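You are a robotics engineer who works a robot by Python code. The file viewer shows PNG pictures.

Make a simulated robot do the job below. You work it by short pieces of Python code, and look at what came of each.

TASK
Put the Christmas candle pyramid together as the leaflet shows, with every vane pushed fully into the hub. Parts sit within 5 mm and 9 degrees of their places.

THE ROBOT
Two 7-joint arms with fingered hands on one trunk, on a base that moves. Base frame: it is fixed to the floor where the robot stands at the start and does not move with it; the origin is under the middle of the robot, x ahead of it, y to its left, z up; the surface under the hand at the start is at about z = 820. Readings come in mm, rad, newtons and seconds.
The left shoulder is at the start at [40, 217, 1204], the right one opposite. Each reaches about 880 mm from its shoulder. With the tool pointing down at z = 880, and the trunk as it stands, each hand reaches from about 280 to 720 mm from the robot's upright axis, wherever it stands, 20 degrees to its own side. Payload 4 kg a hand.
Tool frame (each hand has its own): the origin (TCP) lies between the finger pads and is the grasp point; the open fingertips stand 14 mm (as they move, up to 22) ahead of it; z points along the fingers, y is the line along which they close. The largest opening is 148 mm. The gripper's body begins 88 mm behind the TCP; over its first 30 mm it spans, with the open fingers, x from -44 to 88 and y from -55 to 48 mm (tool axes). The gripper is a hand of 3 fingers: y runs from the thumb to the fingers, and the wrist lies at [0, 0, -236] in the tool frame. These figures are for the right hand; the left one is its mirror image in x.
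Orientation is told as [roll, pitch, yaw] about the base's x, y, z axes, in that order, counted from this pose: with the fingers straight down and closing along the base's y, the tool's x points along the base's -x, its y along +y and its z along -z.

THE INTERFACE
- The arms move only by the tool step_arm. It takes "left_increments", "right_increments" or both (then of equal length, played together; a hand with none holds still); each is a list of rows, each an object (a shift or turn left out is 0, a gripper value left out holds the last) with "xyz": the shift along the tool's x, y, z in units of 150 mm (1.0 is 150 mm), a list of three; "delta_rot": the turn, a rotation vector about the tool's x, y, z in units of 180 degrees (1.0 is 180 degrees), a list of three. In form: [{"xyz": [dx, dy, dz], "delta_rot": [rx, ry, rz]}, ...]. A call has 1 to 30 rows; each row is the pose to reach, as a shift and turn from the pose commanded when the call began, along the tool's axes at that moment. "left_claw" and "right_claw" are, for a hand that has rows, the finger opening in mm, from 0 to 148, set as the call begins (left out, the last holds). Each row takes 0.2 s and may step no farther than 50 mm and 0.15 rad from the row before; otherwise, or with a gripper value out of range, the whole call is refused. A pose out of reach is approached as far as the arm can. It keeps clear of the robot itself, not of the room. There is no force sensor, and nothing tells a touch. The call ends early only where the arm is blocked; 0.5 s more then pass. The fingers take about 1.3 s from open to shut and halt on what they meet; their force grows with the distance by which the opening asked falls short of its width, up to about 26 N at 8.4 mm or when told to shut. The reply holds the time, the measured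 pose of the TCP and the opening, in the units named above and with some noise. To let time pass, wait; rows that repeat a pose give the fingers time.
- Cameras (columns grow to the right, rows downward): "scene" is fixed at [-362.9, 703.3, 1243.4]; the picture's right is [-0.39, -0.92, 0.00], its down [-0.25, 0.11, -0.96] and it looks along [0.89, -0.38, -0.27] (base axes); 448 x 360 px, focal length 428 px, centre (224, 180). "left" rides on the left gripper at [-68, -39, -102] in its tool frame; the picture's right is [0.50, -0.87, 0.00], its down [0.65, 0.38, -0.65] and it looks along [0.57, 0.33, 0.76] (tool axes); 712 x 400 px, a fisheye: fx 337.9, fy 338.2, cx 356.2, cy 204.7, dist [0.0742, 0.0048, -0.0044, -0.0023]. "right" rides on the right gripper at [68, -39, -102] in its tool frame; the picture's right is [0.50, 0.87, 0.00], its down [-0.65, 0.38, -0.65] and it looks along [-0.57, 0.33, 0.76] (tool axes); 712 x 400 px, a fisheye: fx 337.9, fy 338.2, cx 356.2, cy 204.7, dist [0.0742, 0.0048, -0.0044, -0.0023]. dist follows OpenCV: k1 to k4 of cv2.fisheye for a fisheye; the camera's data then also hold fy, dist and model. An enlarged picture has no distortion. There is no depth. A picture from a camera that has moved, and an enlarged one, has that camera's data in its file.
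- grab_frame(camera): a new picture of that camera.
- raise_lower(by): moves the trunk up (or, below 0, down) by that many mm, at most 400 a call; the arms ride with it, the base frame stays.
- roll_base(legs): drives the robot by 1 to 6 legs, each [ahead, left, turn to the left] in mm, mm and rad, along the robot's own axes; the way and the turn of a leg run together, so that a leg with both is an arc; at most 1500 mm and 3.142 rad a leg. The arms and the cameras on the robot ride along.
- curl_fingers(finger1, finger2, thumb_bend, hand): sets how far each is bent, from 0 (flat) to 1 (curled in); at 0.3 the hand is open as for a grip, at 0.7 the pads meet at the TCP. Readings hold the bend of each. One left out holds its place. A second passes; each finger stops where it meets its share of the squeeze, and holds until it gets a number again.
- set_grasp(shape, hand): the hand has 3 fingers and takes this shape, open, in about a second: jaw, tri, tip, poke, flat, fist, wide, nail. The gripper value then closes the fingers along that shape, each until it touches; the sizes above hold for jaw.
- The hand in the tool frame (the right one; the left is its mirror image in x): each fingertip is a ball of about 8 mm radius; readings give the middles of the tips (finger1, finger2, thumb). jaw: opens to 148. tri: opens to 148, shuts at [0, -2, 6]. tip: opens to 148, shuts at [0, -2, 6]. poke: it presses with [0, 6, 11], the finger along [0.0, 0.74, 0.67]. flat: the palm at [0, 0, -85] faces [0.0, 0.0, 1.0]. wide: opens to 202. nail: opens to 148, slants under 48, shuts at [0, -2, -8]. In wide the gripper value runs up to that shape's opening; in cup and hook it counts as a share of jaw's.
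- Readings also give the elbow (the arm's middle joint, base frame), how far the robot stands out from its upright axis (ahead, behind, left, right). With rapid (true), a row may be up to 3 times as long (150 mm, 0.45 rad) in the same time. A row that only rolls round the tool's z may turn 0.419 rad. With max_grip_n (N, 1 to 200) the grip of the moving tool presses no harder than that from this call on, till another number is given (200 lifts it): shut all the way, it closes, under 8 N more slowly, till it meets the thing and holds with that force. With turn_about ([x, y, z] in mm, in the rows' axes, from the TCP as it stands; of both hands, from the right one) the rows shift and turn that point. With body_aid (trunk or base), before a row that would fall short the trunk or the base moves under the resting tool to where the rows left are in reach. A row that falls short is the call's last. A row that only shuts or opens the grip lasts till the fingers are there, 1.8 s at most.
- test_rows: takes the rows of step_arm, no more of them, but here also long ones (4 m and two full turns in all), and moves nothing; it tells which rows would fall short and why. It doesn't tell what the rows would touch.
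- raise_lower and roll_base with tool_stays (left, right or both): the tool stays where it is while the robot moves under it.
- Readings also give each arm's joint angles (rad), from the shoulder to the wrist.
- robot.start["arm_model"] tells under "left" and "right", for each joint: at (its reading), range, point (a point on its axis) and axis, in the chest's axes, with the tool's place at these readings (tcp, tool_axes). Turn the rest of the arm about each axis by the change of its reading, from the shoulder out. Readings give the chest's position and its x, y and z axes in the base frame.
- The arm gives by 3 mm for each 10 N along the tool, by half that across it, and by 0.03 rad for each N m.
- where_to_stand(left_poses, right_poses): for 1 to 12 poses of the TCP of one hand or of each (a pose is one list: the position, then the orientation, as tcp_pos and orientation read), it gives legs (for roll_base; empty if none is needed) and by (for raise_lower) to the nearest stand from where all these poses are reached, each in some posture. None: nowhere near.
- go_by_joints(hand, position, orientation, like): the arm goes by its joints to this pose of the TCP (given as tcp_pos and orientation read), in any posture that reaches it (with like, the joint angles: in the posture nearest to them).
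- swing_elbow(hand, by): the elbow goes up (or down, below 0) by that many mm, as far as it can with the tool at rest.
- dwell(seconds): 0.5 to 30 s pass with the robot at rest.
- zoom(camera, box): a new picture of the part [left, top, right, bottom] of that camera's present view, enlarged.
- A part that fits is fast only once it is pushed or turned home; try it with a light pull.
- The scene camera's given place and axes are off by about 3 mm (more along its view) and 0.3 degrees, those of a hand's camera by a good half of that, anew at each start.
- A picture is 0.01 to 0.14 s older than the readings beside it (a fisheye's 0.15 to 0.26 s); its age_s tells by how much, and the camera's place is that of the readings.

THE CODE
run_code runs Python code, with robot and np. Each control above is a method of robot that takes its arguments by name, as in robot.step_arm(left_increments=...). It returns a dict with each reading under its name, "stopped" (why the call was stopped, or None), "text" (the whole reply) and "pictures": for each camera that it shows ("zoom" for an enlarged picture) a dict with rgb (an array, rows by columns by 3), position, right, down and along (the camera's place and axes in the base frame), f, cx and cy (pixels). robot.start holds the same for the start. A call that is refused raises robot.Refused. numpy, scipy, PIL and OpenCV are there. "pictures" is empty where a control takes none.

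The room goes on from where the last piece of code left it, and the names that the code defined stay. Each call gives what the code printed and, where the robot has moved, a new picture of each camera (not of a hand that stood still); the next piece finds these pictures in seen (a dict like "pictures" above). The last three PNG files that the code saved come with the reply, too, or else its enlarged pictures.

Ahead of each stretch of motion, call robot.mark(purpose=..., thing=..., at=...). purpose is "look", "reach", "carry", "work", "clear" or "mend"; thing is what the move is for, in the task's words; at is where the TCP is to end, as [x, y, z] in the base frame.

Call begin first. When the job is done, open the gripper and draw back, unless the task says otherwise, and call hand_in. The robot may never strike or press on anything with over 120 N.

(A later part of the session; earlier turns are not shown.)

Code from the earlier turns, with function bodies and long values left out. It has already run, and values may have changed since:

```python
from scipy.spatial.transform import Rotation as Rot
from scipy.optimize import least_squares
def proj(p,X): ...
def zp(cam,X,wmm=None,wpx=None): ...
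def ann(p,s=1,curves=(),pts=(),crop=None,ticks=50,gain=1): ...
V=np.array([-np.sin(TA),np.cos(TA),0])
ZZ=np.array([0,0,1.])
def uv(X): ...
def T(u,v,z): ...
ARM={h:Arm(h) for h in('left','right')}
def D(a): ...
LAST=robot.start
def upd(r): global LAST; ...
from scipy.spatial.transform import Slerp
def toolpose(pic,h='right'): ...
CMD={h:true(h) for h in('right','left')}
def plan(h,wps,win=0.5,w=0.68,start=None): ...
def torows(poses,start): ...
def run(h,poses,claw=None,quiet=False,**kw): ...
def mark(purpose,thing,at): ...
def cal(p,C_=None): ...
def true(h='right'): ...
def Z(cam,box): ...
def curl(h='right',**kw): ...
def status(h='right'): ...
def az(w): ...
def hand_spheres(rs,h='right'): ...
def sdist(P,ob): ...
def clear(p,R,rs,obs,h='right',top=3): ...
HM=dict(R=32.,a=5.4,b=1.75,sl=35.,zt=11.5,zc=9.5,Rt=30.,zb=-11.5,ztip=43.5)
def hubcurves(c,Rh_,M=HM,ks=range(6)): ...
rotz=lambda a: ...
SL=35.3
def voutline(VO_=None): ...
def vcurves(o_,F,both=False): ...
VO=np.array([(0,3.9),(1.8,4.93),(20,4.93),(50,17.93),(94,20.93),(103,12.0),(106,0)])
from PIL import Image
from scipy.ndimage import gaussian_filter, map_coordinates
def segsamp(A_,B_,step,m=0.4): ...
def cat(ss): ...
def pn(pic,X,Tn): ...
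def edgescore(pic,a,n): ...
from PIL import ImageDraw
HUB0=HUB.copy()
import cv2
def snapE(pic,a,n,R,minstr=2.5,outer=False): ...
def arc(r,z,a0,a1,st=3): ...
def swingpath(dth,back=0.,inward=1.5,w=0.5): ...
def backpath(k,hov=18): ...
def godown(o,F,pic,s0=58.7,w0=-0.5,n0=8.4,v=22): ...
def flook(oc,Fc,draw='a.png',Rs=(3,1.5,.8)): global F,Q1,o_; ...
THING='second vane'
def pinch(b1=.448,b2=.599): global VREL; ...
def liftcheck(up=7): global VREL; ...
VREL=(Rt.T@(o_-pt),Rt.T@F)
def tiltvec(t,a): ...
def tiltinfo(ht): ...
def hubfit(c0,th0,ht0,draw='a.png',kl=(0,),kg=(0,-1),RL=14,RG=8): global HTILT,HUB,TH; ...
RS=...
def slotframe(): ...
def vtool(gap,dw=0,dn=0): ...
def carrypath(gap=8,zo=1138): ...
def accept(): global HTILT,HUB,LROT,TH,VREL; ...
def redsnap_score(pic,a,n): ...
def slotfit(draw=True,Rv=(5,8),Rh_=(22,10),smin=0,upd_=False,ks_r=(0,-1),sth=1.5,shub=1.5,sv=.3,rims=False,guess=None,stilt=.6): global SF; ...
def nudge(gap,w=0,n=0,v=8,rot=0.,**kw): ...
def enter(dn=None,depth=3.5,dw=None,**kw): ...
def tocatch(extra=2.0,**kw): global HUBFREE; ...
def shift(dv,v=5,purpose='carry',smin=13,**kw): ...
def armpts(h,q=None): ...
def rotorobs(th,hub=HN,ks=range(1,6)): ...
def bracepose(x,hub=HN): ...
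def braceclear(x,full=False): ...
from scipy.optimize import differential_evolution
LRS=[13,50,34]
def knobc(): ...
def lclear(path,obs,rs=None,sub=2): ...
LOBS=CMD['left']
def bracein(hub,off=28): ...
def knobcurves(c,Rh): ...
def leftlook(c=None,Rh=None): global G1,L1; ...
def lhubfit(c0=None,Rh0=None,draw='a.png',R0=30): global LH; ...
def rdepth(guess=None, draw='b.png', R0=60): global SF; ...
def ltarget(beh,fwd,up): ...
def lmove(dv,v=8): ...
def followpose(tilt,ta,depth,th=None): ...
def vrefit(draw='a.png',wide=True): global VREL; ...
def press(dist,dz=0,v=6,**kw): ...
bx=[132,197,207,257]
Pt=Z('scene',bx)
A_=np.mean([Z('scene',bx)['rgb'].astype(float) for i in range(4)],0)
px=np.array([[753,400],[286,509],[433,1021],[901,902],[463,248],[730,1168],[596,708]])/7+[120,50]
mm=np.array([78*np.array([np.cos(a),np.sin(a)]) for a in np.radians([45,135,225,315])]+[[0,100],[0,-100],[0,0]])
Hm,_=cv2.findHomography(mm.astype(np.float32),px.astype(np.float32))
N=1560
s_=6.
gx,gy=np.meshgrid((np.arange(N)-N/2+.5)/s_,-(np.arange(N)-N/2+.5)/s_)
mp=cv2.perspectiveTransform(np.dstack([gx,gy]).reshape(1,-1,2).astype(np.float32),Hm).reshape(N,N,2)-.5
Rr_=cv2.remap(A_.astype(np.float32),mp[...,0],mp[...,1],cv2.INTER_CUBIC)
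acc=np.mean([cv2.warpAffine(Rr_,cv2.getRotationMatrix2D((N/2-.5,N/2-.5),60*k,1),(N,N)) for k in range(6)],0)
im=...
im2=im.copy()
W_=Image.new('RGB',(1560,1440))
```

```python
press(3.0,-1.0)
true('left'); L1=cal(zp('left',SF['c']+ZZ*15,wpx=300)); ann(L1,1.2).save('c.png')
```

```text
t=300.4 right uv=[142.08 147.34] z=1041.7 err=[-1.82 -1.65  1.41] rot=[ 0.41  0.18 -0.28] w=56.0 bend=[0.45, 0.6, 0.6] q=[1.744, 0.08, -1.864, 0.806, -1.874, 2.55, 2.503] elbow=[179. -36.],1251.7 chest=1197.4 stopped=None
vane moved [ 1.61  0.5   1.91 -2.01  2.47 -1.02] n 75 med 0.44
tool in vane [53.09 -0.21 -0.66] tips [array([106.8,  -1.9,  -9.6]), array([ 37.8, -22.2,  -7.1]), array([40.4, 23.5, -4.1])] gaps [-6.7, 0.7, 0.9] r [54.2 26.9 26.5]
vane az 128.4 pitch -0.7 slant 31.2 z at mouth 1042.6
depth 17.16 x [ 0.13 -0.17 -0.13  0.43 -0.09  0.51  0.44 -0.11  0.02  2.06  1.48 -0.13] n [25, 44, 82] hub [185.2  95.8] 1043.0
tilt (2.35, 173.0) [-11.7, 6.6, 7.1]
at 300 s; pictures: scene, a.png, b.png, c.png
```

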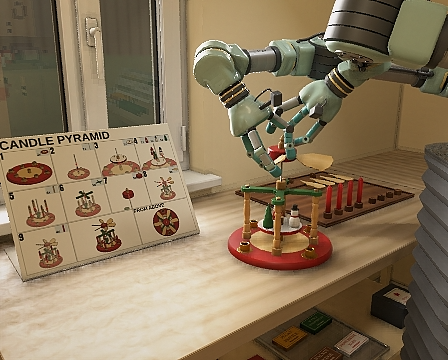

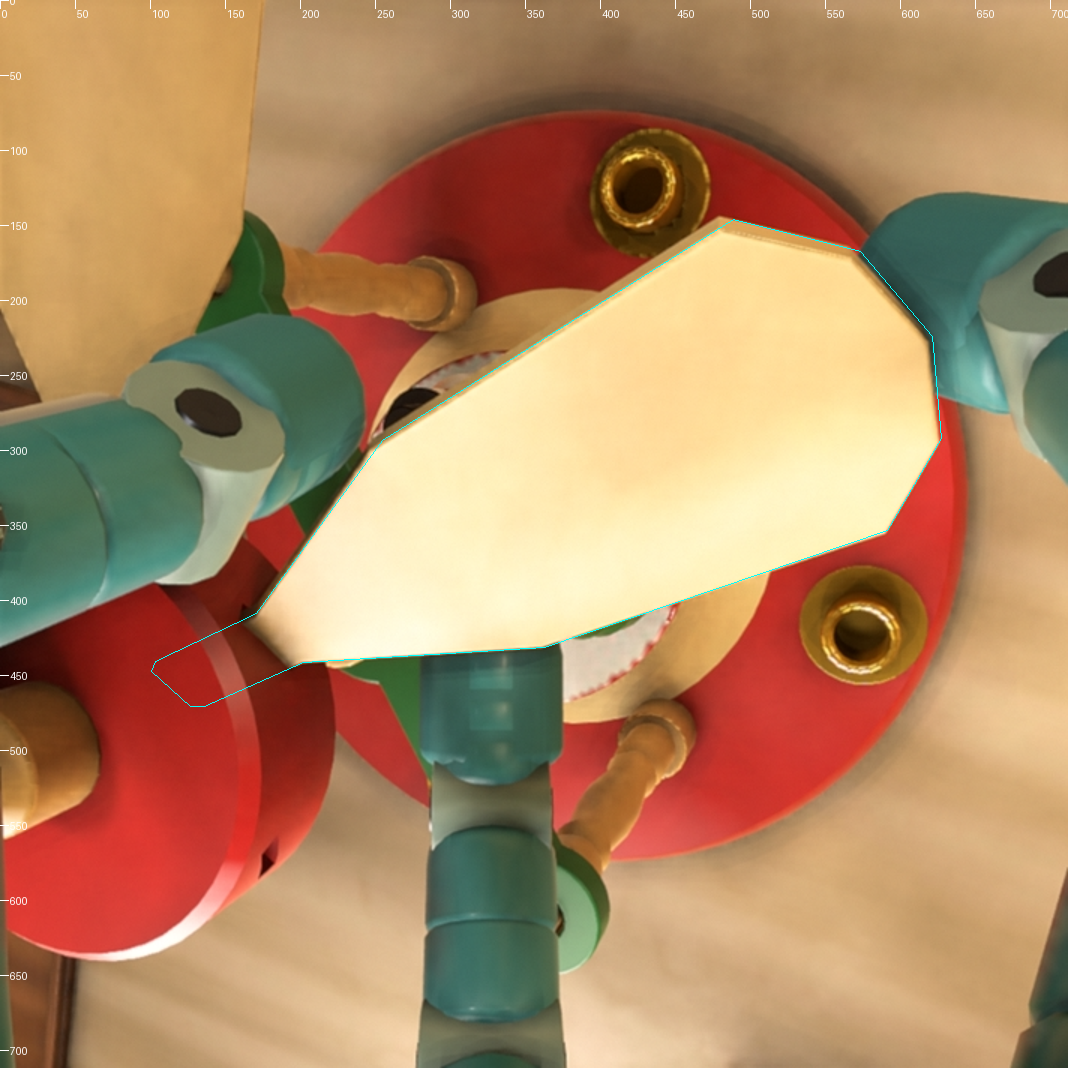

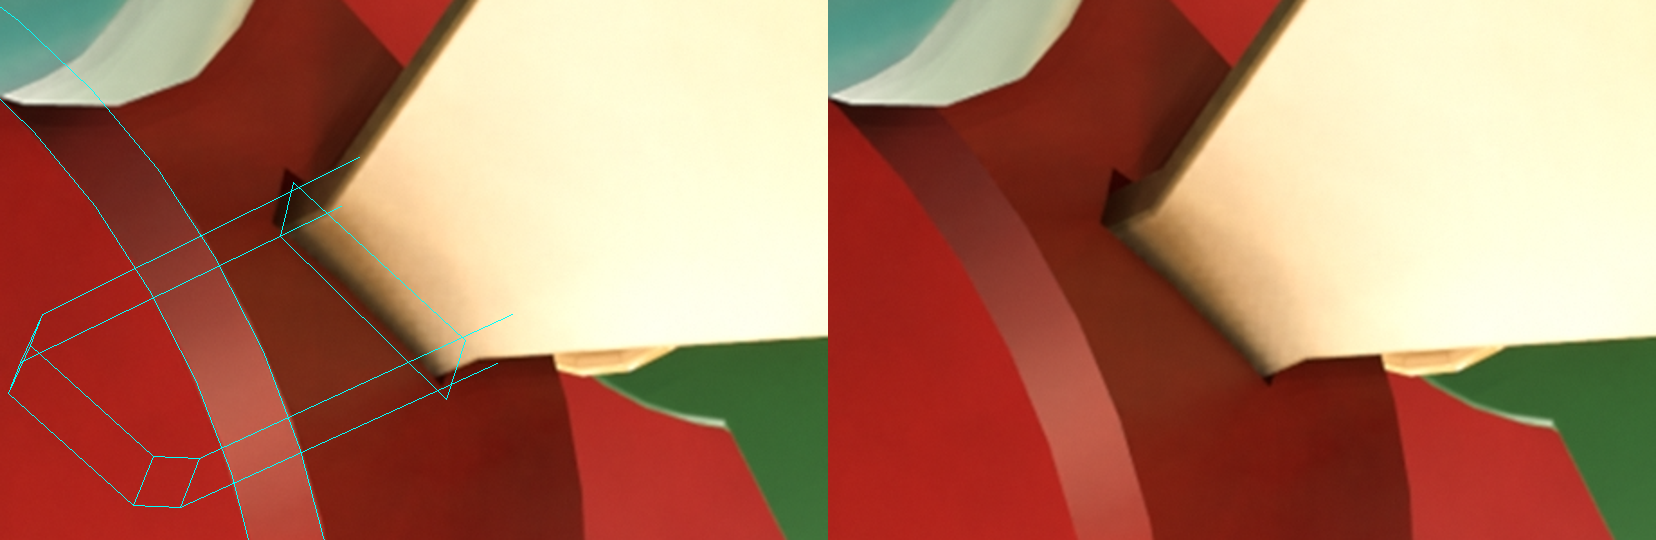

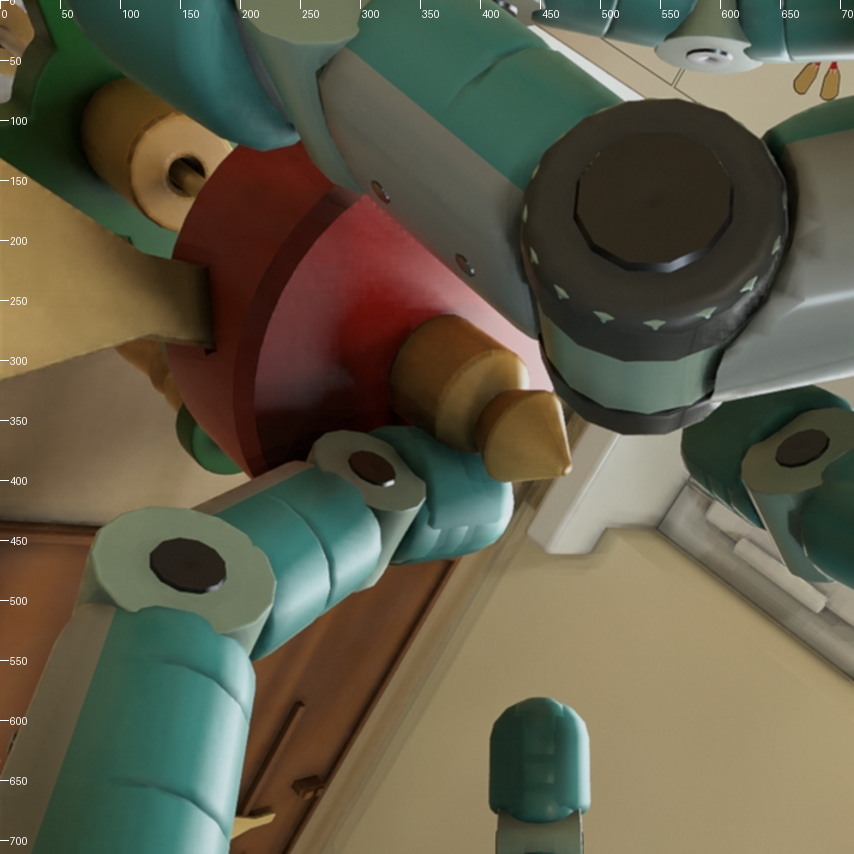

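```python
def tabshow(fn='b.png',s=3):
    true('right'); Qw=Z('right',[216,40,516,340]); pt,Rt=toolpose(Qw); ov,Fv=pt+Rt@VREL[0],Rt@VREL[1]; Qz=cal(zp('right',ov+Fv[:,0]*19,wpx=119))
    return ann(Qz,s,crop=(230,250,490,460),ticks=20)
im0=tabshow()
p,R=CMD['right']; dv=-D(128)*1.8; mark('work',THING+' into the hub',p+dv); run('right',plan('right',[(p+dv,R,5)],win=0.2))
im1=tabshow(); W_=Image.new('RGB',(1560,630)); W_.paste(im0,(0,0)); W_.paste(im1,(780,0)); W_.save('a.png'); print(LAST['left_fingertips'][0],LAST['right_fingertips'][0])
```

```text
t=301.1 right uv=[144.14 146.87] z=1041.9 err=[-1.13 -0.51  1.59] rot=[ 0.36  0.11 -0.35] w=56.0 bend=[0.45, 0.6, 0.6] q=[1.744, 0.084, -1.864, 0.81, -1.874, 2.548, 2.503] elbow=[180. -36.],1250.1 chest=1197.4 stopped=None
[-11.7, 6.6, 7.1] [47.0, 27.0, 5.9]
at 301 s; pictures: scene, a.png
```

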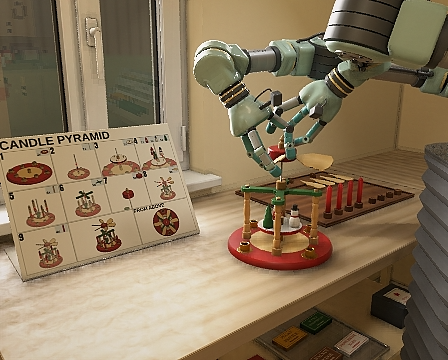

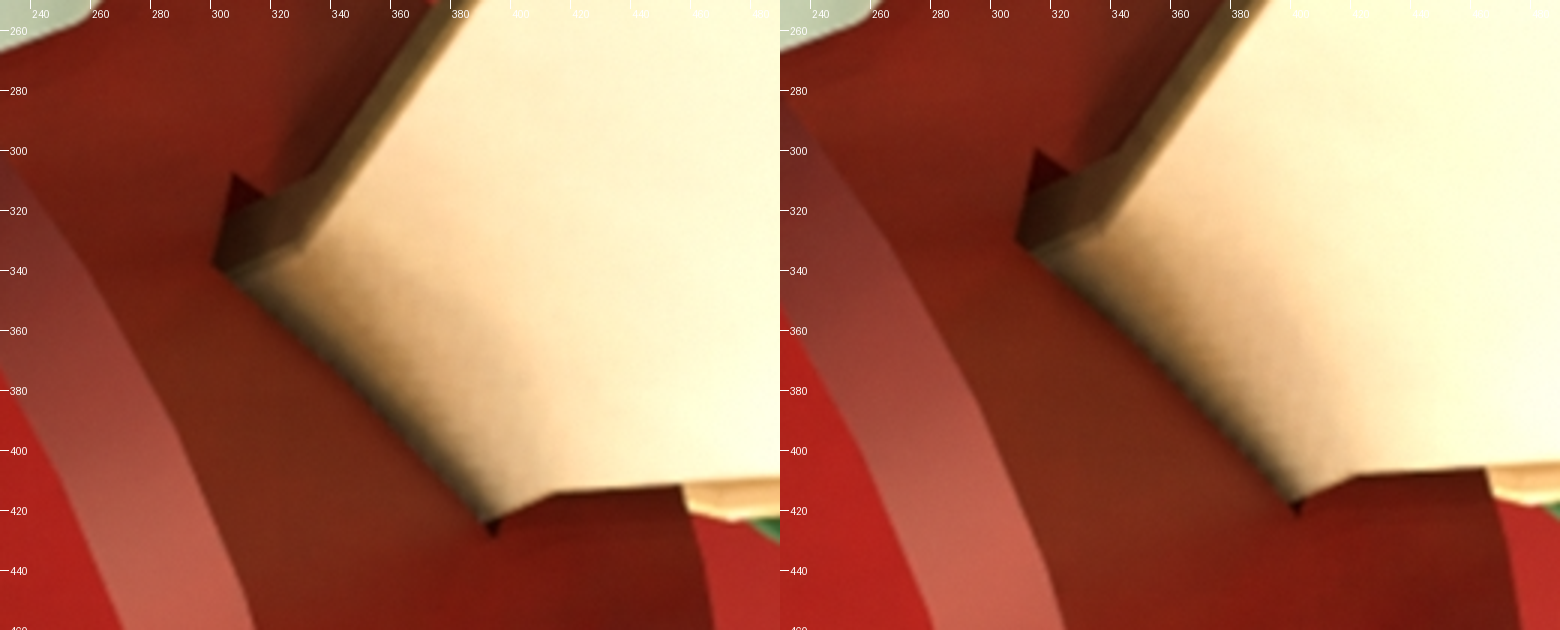

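```python
vrefit(draw=None,wide=False); rdepth(17.5,draw=None)
def pad(path,start,pre,n): 
    p=[start]*pre+list(path); return p+[p[-1]]*(n-len(p))
def run2(pL,pR,preL=0,preR=0,**kw):
    n=max(preL+len(pL),preR+len(pR)); A_,B_=pad(pL,CMD['left'],preL,n),pad(pR,CMD['right'],preR,n)
    for i in range(0,n,30):
        r=upd(robot.step_arm(left_increments=torows(A_[i:i+30],CMD['left']),right_increments=torows(B_[i:i+30],CMD['right']),**kw))
        if r['stopped']: print('STOPPED',r['text']); CMD['left']=true('left'); CMD['right']=true('right'); return r
        CMD['left']=A_[i:i+30][-1]; CMD['right']=B_[i:i+30][-1]
    status('left'); status('right'); return r
def check2(pL,pR,preL=0,preR=0,rsR=(55,27,27),rsL=None):
    n=max(preL+len(pL),preR+len(pR)); A_,B_=pad(pL,CMD['left'],preL,n),pad(pR,CMD['right'],preR,n)
    SL_,ll=hand_spheres(list(rsL or LRS),'left'); SR_,lr=hand_spheres(list(rsR),'right'); out=[]; out2=[]
    c=np.array(LAST['chest position']); Rc=np.array(LAST['chest axes']).T; q=np.array(LAST['right_joint angles'])
    for i in range(n):
        Pl=SL_[:,:3]@A_[i][1].T+A_[i][0]; Pr=SR_[:,:3]@B_[i][1].T+B_[i][0]; dd=np.linalg.norm(Pl[:,None]-Pr[None],axis=2)-SL_[:,3][:,None]-SR_[None,:,3]; a,b=np.unravel_index(dd.argmin(),dd.shape); out.append((round(float(dd.min()),1),i,str(ll[a]),str(lr[b])))
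        q,e,P=ARM['right'].ik(Rc.T@(B_[i][0]-c),Rc.T@B_[i][1],q,it=10,mid=.03); P=P@Rc.T+c
        out2.append((round(float(min((sdist(Pl,('cap',P[3],P[5],50.))-SL_[:,3]).min(),(sdist(Pl,('cap',P[1],P[3],55.))-SL_[:,3]).min())),1),i))
    idx=np.unique(np.linspace(0,n-1,min(30,n)).round().astype(int))
    r=robot.test_rows(left_increments=torows([A_[i] for i in idx],CMD['left']),right_increments=torows([B_[i] for i in idx],CMD['right']))
    print('hands',min(out),'arm',min(out2),n,'rows',r['text'][:200]); return 'every row' in r['text']
BACK=D(205)*np.cos(.4)+ZZ*np.sin(.4)
def braceout():
    p,R=CMD['left']; s1=Slerp([0,1],Rot.from_matrix([R,LOBS[1]]))
    return plan('left',[(p+D(300)*5+ZZ*2,R,25),(p+D(300)*6+BACK*30,R,110),(p+D(300)*5+BACK*130+V*25,s1(.2).as_matrix(),200),(LOBS[0],LOBS[1],200)],win=0.4)
HN=T(183,96,1045.3); LBR=CMD['left']
pL=braceout(); pR=swingpath(61,0,inward=1.0); check2(pL,pR,0,6); print(lclear(pL,rotorobs(128,HN+ZZ*.5,ks=(1,))))
```

```text
vane moved [ 0.68 -0.1  -0.23  2.2  -3.11  1.5 ] n 87 med 0.35
tool in vane [52.32 -1.01 -2.17] tips [array([105.4,  -4.5, -13.9]), array([ 36.2, -22.8,  -7. ]), array([40.1, 22.9, -5.8])] gaps [-7.4, 1.9, 0.5] r [54.2 26.9 26.5]
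vane az 127.9 pitch 2.5 slant 33.3 z at mouth 1042.5
depth 17.74 x [ 0.01 -0.3  -0.3   0.03 -0.24  0.51  0.24 -0.02  0.01  0.16 -0.06  0.69] n [27, 50, 59] hub [186.5  94.3] 1039.8
hands (18.6, 0, 'thm', 'thp') arm (5.4, 1) 19 rows every row is in reach
left fingertips at the last pose, as now bent (base frame): [[148.0, 179.0, 1094.0], [198.0, 208.0, 1103.0], [126.0, 215.0, 1091.0]]
right fingertips at the last pose, as now ben
[(-2.1, 'knob', 'f1t', 0), (4.1, 'hub', 'f1t', 0), (4.7, 'ktip', 'f1t', 0), (7.5, 'rupper', 'wrist', 1), (8.1, 'rfore', 'body', 1), (17.2, 'Rthp', 'thm', 0), (17.4, 'v1_19', 'f1m', 0)]
at 301 s; pictures: scene, 966_zoom.png, 967_zoom.png, 968_zoom.png
```

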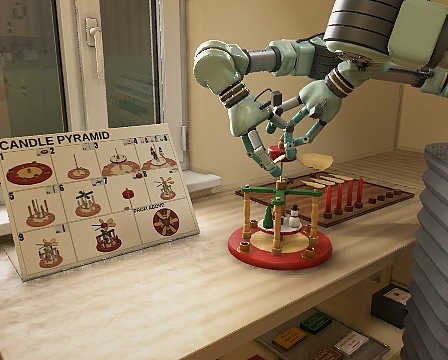

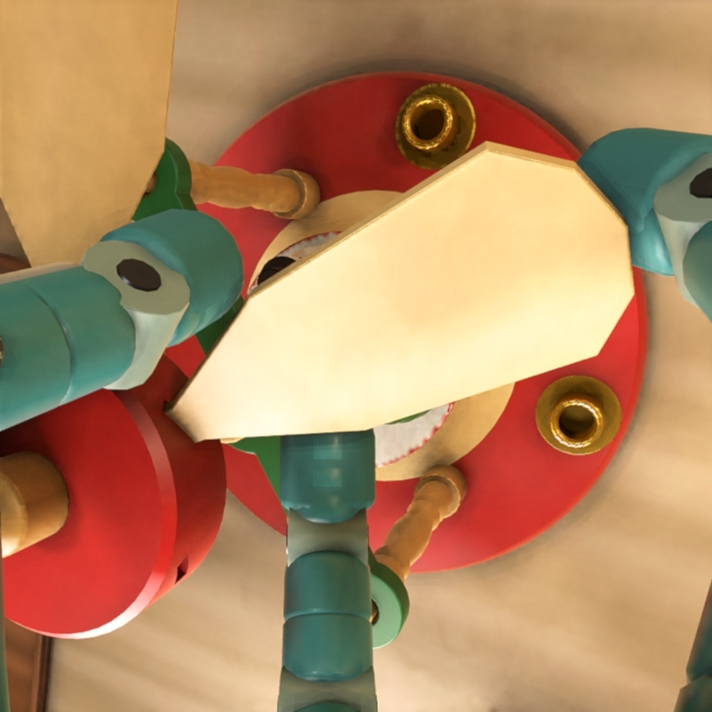

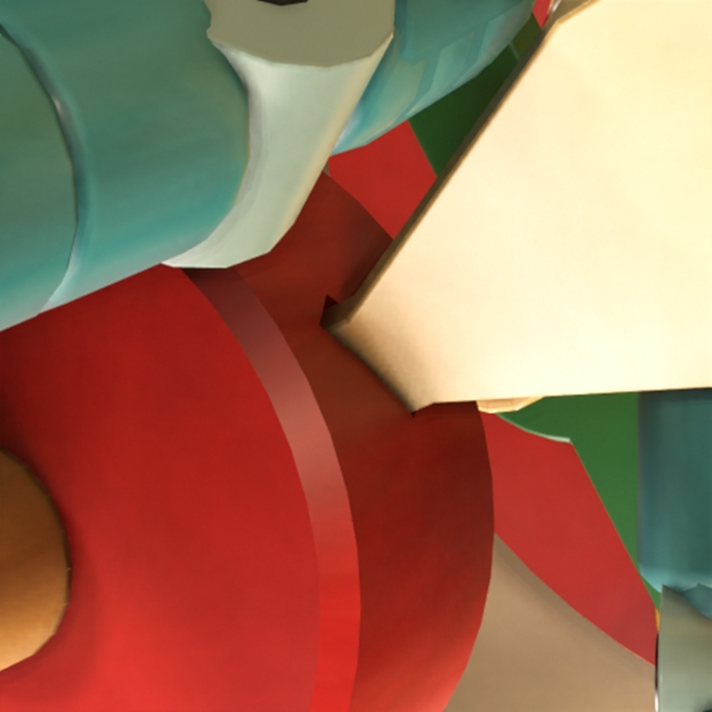

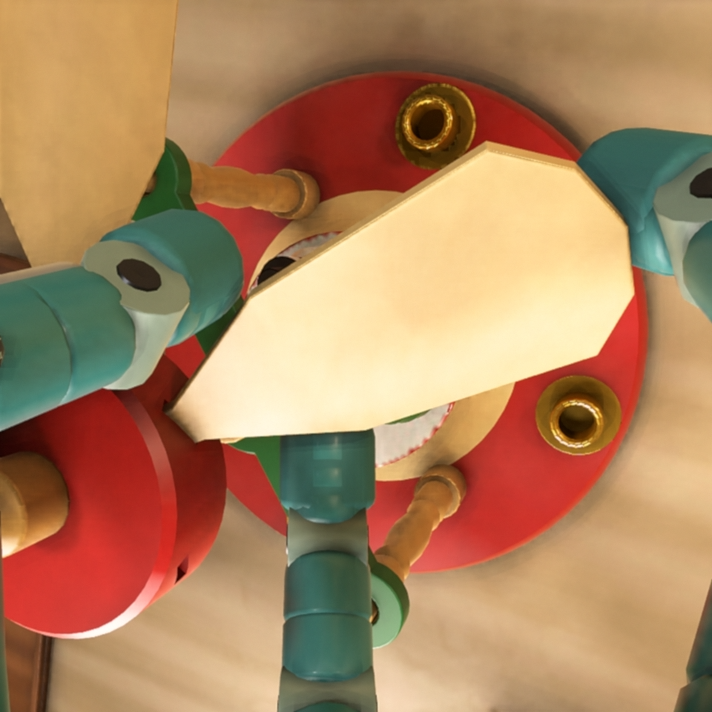

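```python
mark('work','turn the hub to the next slot',pR[-1][0]); run2(pL,pR,0,6)
def swinglook():
    vrefit(draw='c.png'); rdepth(17.5,draw=None); tabshow(s=2.4).save('b.png'); true('left'); Ln=cal(zp('left',HUB0+D(127)*38,wpx=125)); G1=zp('scene',HN+D(200)*20,wpx=120)
    W_=Image.new('RGB',(1610,720)); W_.paste(ann(Ln,1),(0,0)); W_.paste(ann(cal(G1),2),(714,0)); W_.save('a.png')
swinglook()
```

```text
t=306.2 left uv=[-110.58  148.54] z=1100.5 err=[-0.2  -1.56  0.46] rot=[-0.21  0.09 -0.25] w=27.5 bend=[0.67, 0.47, 0.56] q=[1.702, 0.646, -1.133, 2.393, -1.976, 2.128, 2.438] elbow=[-314.  365.],1249.2 chest=1197.1 stopped=None
t=306.2 right uv=[117.2  85.2] z=1041.4 err=[-1.64 -0.97  1.1 ] rot=[-0.01 -0.06 -0.2 ] w=56.0 bend=[0.45, 0.6, 0.6] q=[1.913, 0.073, -1.97, 1.443, -1.97, 2.386, 2.047] elbow=[172. -44.],1311.1 chest=1197.1 stopped=None
vane moved [-1.99 -0.27  1.09  7.11  6.46  2.39] n 32 med 0.91
tool in vane [54.39 -2.32  0.81] tips [array([108.2,  -9.1,  -4.3]), array([ 37.8, -23.9,  -3.1]), array([43.8, 21.3, -7.1])] gaps [-3.6, 2.4, -2.4] r [54.2 26.9 26.5]
vane az 194.8 pitch -1.5 slant 40.6 z at mouth 1043.2
depth 21.16 x [-0.04  0.07 -0.08  0.1   0.22  0.08  3.66  0.01 -0.    0.15 -0.05 -0.23] n [7, 28, 22] hub [181.4  99.8] 1044.1
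at 306 s; pictures: scene, right, left, c.png, b.png, a.png
```

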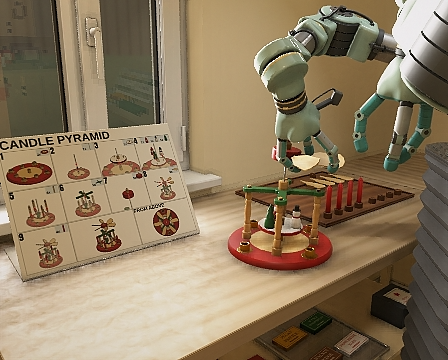

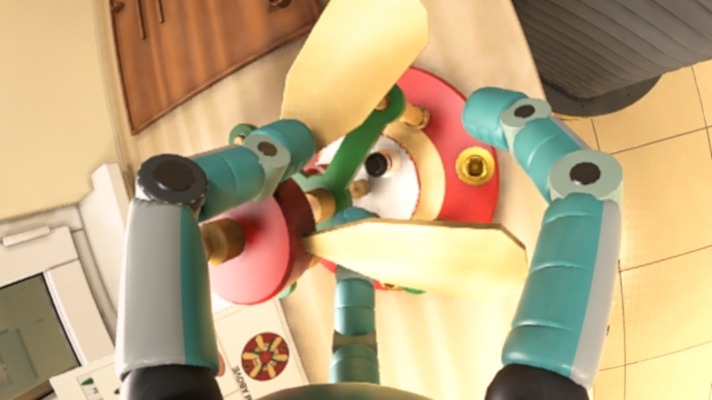

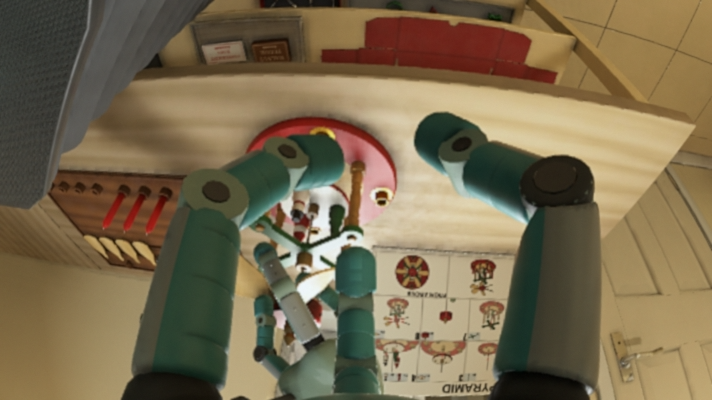

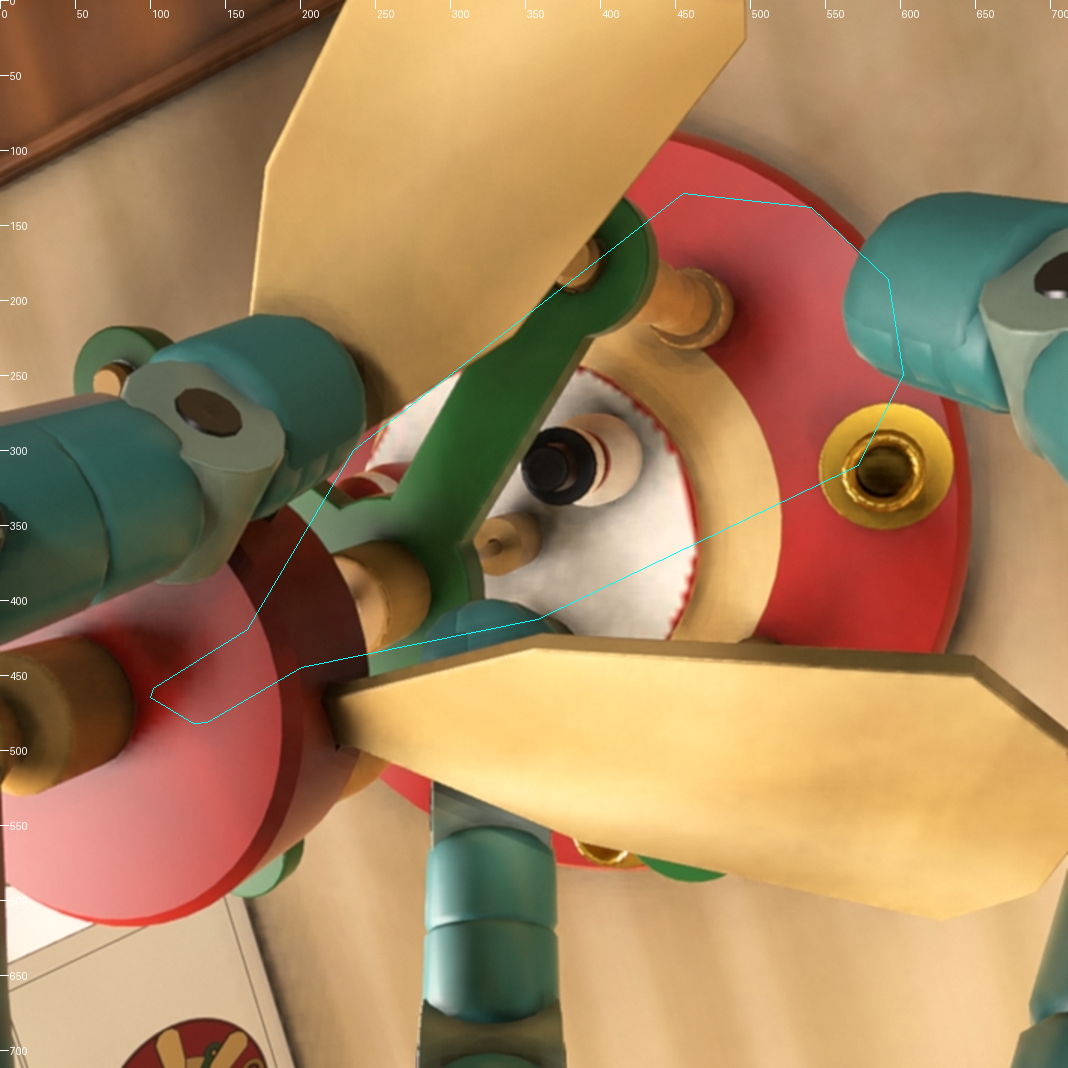

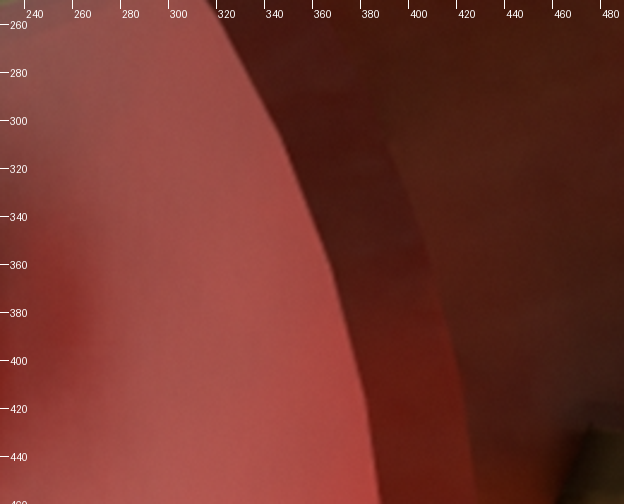

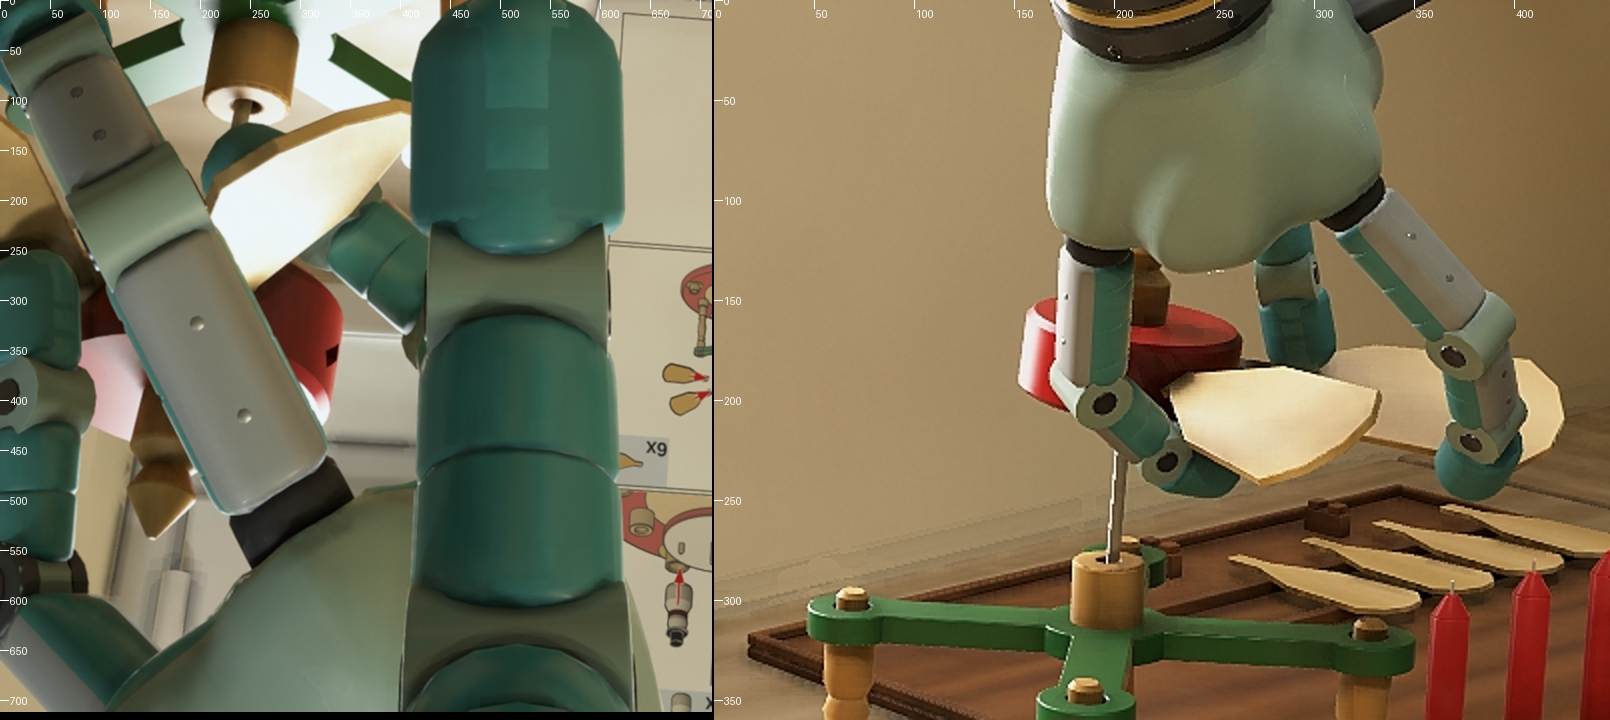

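```python
def rotorfit(ks,c0,th0,ht0,depths,pics,rng=(8,3,4),draw='a.png',droop=(1.3,2.4),seed=0):
    # hub centre, turn and tilt from the outlines of the vanes ks; each vane droops in its slot
    V_=voutline(); P3,T3=cat([segsamp([*V_[i],1.5],[*V_[i+1],1.5],2.5,1) for i in range(len(V_)-1) if max(V_[i][0],V_[i+1][0])>21])
    RP,RT=cat([arc(HM['Rt'],HM['zt'],0,356,4)])
    def st(x):
        Rh=Rot.from_rotvec([*(ht0+np.radians(x[4:6])),0]).as_matrix()@np.c_[D(th0+x[3]),D(th0+x[3]+90),ZZ]; c=c0+x[:3]; vs=[]
        for j,(k,dp) in enumerate(zip(ks,depths)):
            y=x[6+3*j:9+3*j] if len(x)>6 else np.zeros(3); Fs=Rh@rotz(60*k)@RS; f=16/(dp-2)
            F=Fs@Rot.from_rotvec(np.radians([0,droop[0]*f+y[1],-droop[1]*f+y[2]])).as_matrix(); m=c+Fs[:,0]*(32-dp/2); vs.append((m-F[:,0]*(dp/2-y[0]),F))
        return c,Rh,vs
    def samples(x):
        c,Rh,vs=st(x); return np.concatenate([o+P3@F.T for o,F in vs]+[c+RP@Rh.T]),np.concatenate([T3@F.T for o,F in vs]+[RT@Rh.T])
    for p_ in pics:
        if '_b' not in p_: p_['_b']={'rgb':np.clip(gaussian_filter(p_['rgb'].astype(float),(2,2,0))*2,0,1e4)}
    def sc(x):
        X,Tn=samples(x); return -sum(edgescore(p_['_b'],*pn(p_,X,Tn)) for p_ in pics)
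    x=differential_evolution(sc,[(-rng[2],rng[2])]*2+[(-2,2),(-rng[0],rng[0]),(-rng[1],rng[1]),(-rng[1],rng[1])],seed=seed,maxiter=40,popsize=12,tol=1e-4,polish=False).x
    x=np.r_[x,np.zeros(3*len(ks))]
    for Rp in (8,5,3,3):
        X,Tn=samples(x); Es=[]
        for p_ in pics:
            a,n=pn(p_,X,Tn); e,ok=snapE(p_,a,n,Rp if p_['rgb'].shape[0]>400 else Rp*.6); Es.append((e[ok],n[ok],ok))
        def res(x):
            X,_=samples(x); r=np.concatenate([((proj(p_,X[ok])-e)*n).sum(1)/.8 for p_,(e,n,ok) in zip(pics,Es)])
            return np.r_[.6*np.sign(r)*np.sqrt(np.log1p(r*r)),x[:3]/[4,4,1.5],x[4:6]/3,x[6:]/np.tile([1.5,1.,1.5],len(ks))]
        s=least_squares(res,x); x=s.x
    c,Rh,vs=st(x); ht=ht0+np.radians(x[4:6]); print('hub',uv(c).round(1),c[2].round(1),'th',round(th0+x[3],1),'tilt',tiltinfo(ht),'vanes(out,pitch,yaw)',x[6:].reshape(-1,3).round(1).tolist(),'n',[len(e[0]) for e in Es])
    if draw:
        cv=sum([vcurves(o,F) for o,F in vs],[])+hubcurves(c,Rh,ks=())[:1]; ims=[ann(p_,900/p_['rgb'].shape[0] if p_['rgb'].shape[0]>400 else 2.1,cv) for p_ in pics]
        W_=Image.new('RGB',(sum(i.width for i in ims),900)); x_=0
        for i in ims: W_.paste(i,(x_,0)); x_+=i.width
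        W_.save(draw)
    return dict(c=c,Rh=Rh,vs=vs,th=th0+x[3],ht=ht)
true('right'); Qw0=Z('right',[180,0,560,380]); pt,Rt=toolpose(Qw0); Qw=cal(Qw0); G1=cal(zp('scene',HN+D(200)*30,wpx=110))
RF=rotorfit([0,1],T(180,96,1045),160,tiltvec(3.5,195),[18,11.7],[Qw,G1])
for o,F in RF['vs']: print([ (F.T@(pt+Rt@f-o)).round(1) for f in np.array(LAST['right_fingertips'])])
```

```text
hub [175.2  92.4] 1045.8 th 159.7 tilt (5.08, 210.0) vanes(out,pitch,yaw) [[1.6, 0.8, 1.5], [-1.3, -1.4, 1.5]] n [158, 104]
[array([ 81.9,  44.6, -34. ]), array([ 31.7,  -4.4, -17.9]), array([ 13.6,  37.5, -14.6])]
[array([ 80.1, -45.1,  29.1]), array([ 11.9, -40.4,   6.6]), array([29.3,  1.7, 11.4])]
at 306 s; pictures: a.png
```

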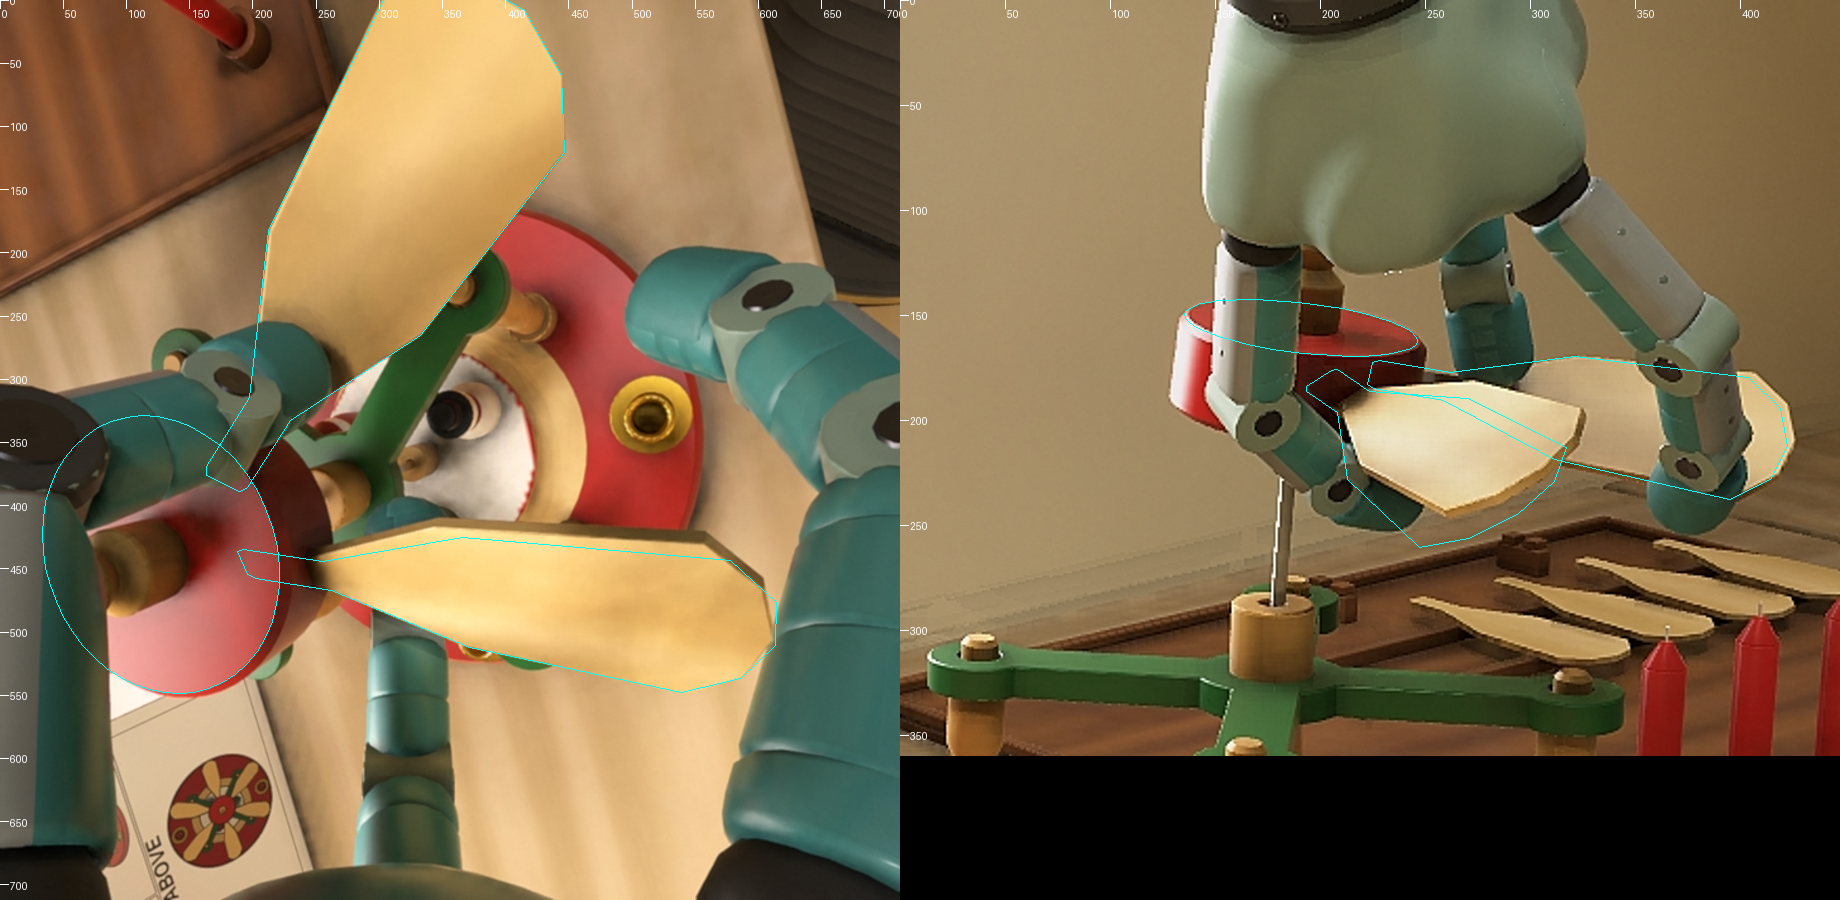

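```python
_sdist0=sdist
from matplotlib.path import Path as MPath
def sdist(P,ob):
    if ob[0]!='plate': return _sdist0(P,ob)
    _,o,F=ob; Q=(P-o)@F; V_=voutline(); a=V_; d=np.roll(V_,-1,0)-a
    t=np.clip(((Q[:,None,:2]-a[None])*d[None]).sum(2)/(d*d).sum(1)[None],0,1); e=np.linalg.norm(a[None]+d[None]*t[...,None]-Q[:,None,:2],axis=2).min(1)
    hw=np.interp(Q[:,0],VO[:,0],VO[:,1],left=-1,right=-1); e=np.where(np.abs(Q[:,1])<=hw,0,e)
    return np.hypot(e,np.maximum(np.abs(Q[:,2])-1.5,0))
```

```text
Traceback (most recent call last):
  File "code224", line 3, in <module>
    from matplotlib.path import Path as MPath
ModuleNotFoundError: No module named 'matplotlib'
at 306 s; pictures: none, as the robot has not moved
```

```python
def sdist(P,ob):
    if ob[0]!='plate': return _sdist0(P,ob)
    _,o,F=ob; Q=(P-o)@F; V_=voutline(); a=V_; d=np.roll(V_,-1,0)-a
    t=np.clip(((Q[:,None,:2]-a[None])*d[None]).sum(2)/(d*d).sum(1)[None],0,1); e=np.linalg.norm(a[None]+d[None]*t[...,None]-Q[:,None,:2],axis=2).min(1)
    hw=np.interp(Q[:,0],VO[:,0],VO[:,1],left=-1,right=-1); e=np.where(np.abs(Q[:,1])<=hw,0,e)
    return np.hypot(e,np.maximum(np.abs(Q[:,2])-1.5,0))
RF2=rotorfit([0],RF['c'],161,tiltvec(3.5,225),[18],[Qw,G1],droop=(-1,2),draw='a.png')
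def rfobs(*RFs):
    ob={}
    for i,R_ in enumerate(RFs):
        for j,(o,F) in enumerate(R_['vs']): ob[f'V{i}{j}']=('plate',o,F)
    c=RFs[0]['c']; ob['hub']=('cyl',c[:2],33,c[2]-15,c[2]+14); ob['knob']=('cyl',c[:2]+RFs[0]['Rh'][:2,2]*28,10,c[2]+11,c[2]+42); return ob
OBS_=rfobs(RF2,RF); p,R=CMD['right']; e_=pt-p
for r2 in (27,40,50,60):
    print(r2,[clear(pt-R[:,2]*d,Rt,[54,r2,26.5],OBS_,top=2) for d in (0,10,20,35,50)])
```

```text
hub [175.   94.6] 1043.7 th 165.3 tilt (4.98, 260.0) vanes(out,pitch,yaw) [[0.1, -0.6, -0.1]] n [103, 131]
27 [[(-8.9, 'V10', 'f2d'), (-6.0, 'V00', 'f2d')], [(-10.0, 'V00', 'f2d'), (-9.6, 'V10', 'f2d')], [(-8.7, 'V00', 'f2t'), (-8.7, 'V10', 'f2t')], [(3.7, 'V00', 'f2t'), (5.4, 'V10', 'f2t')], [(11.0, 'V00', 'f1t'), (19.8, 'V10', 'f2t')]]
40 [[(0.1, 'V10', 'f2d'), (0.9, 'V11', 'tht')], [(-2.2, 'V10', 'f2d'), (0.8, 'V00', 'f2d')], [(-4.5, 'V10', 'f2t'), (-1.6, 'V00', 'f2t')], [(5.4, 'V00', 'f2t'), (6.4, 'V10', 'f2t')], [(11.0, 'V00', 'f1t'), (20.1, 'V10', 'f1t')]]
50 [[(0.9, 'V11', 'tht'), (6.0, 'hub', 'thd')], [(6.0, 'V10', 'f2d'), (7.6, 'hub', 'tht')], [(4.9, 'V10', 'f2t'), (8.2, 'V00', 'f2t')], [(8.4, 'V00', 'f1t'), (10.7, 'V10', 'f2t')], [(11.0, 'V00', 'f1t'), (20.1, 'V10', 'f1t')]]
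60 [[(0.9, 'V11', 'tht'), (6.0, 'hub', 'thd')], [(7.6, 'hub', 'tht'), (9.1, 'V00', 'f1m')], [(8.5, 'V00', 'f1d'), (9.3, 'hub', 'tht')], [(8.4, 'V00', 'f1t'), (16.6, 'V10', 'f1t')], [(11.0, 'V00', 'f1t'), (20.1, 'V10', 'f1t')]]
at 306 s; pictures: a.png
```

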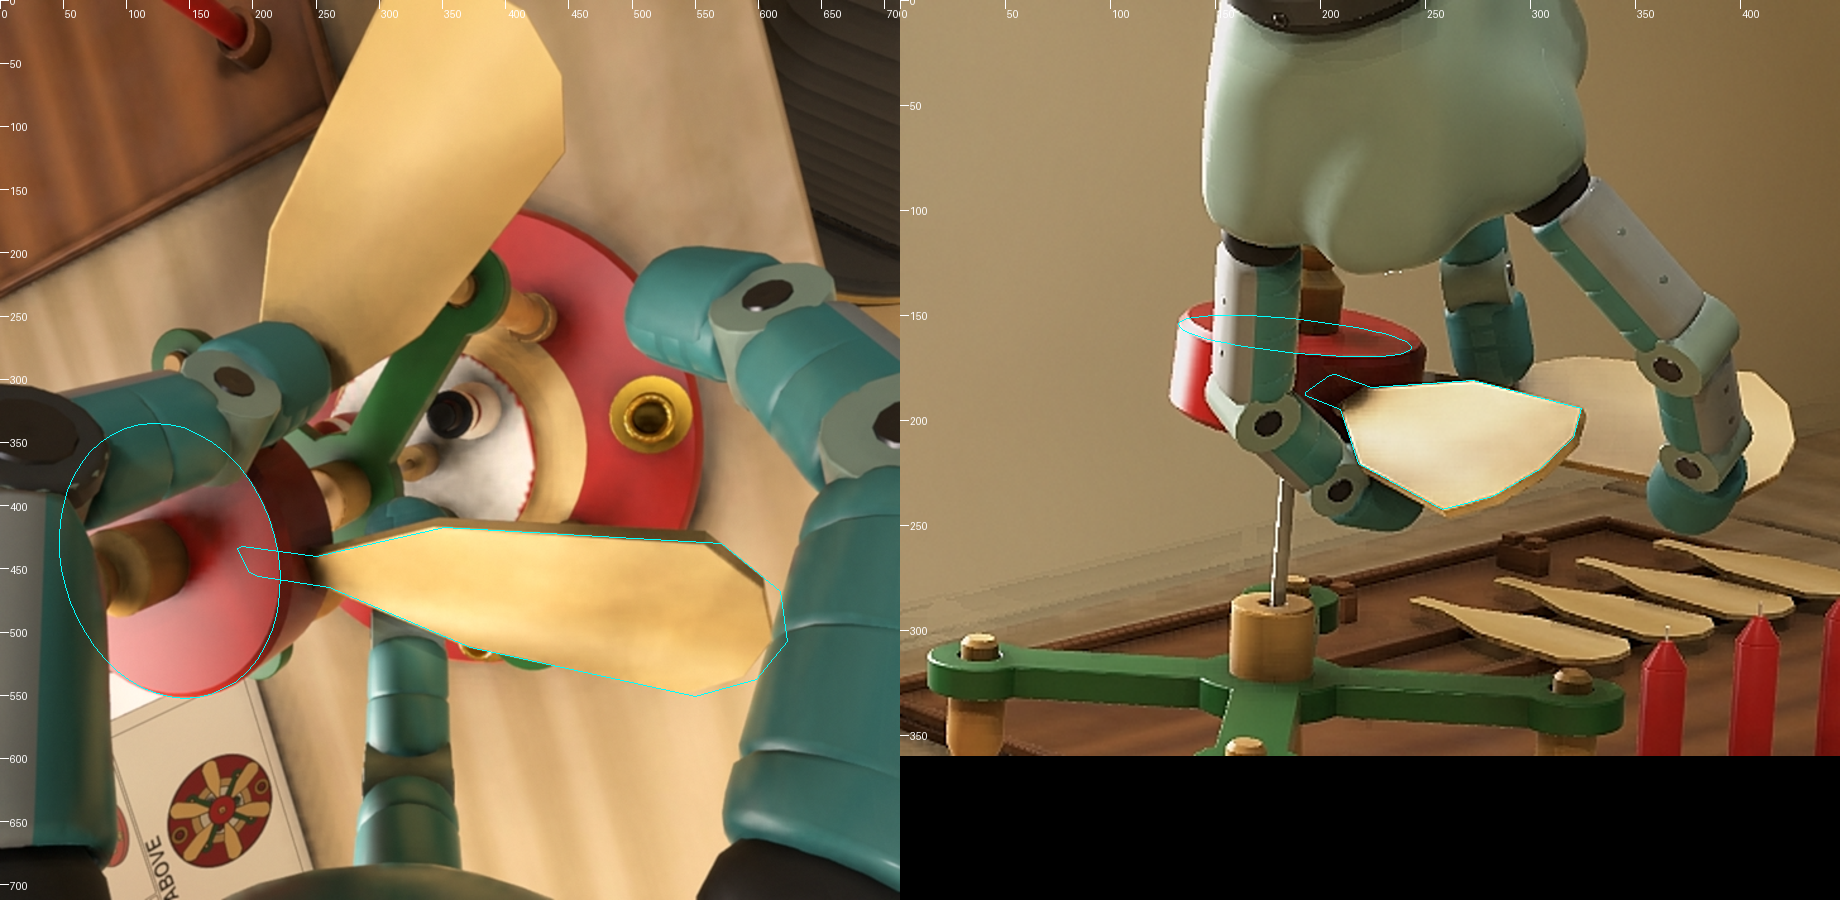

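```python
mark('mend','second vane',CMD['right'][0]); curl(finger1=.38,finger2=.38)
true('right'); Qw0=Z('right',[180,0,560,380]); pt,Rt=toolpose(Qw0); Qw=cal(Qw0); G1=cal(zp('scene',HN+D(200)*30,wpx=110))
RF=rotorfit([0,1],RF['c'],RF['th'],RF['ht'],[18,11.7],[Qw,G1]); f_=np.array(LAST['right_fingertips']); rs=np.hypot(f_[:,0],f_[:,1])
print([clear(pt-Rt[:,2]*d,Rt,list(rs),rfobs(RF),top=2) for d in (0,10,20,35,50)])
```

```text
[0.38, 0.47, 0.6] [[58.6, 33.6, 6.4], [-43.7, 23.7, 8.0], [-0.2, -26.5, 5.6]] None
hub [173.3  92.5] 1045.9 th 160.9 tilt (5.11, 217.0) vanes(out,pitch,yaw) [[-1.3, -2.3, 5.0], [-1.4, -1.3, 0.7]] n [172, 149]
[[(0.4, 'V01', 'tht'), (3.0, 'hub', 'thd')], [(4.7, 'hub', 'tht'), (9.2, 'V00', 'f2d')], [(6.1, 'hub', 'tht'), (8.1, 'V00', 'f2t')], [(11.7, 'V00', 'f2t'), (14.6, 'hub', 'tht')], [(20.1, 'V00', 'f1t'), (26.2, 'hub', 'tht')]]
at 308 s; pictures: scene, right, a.png
```

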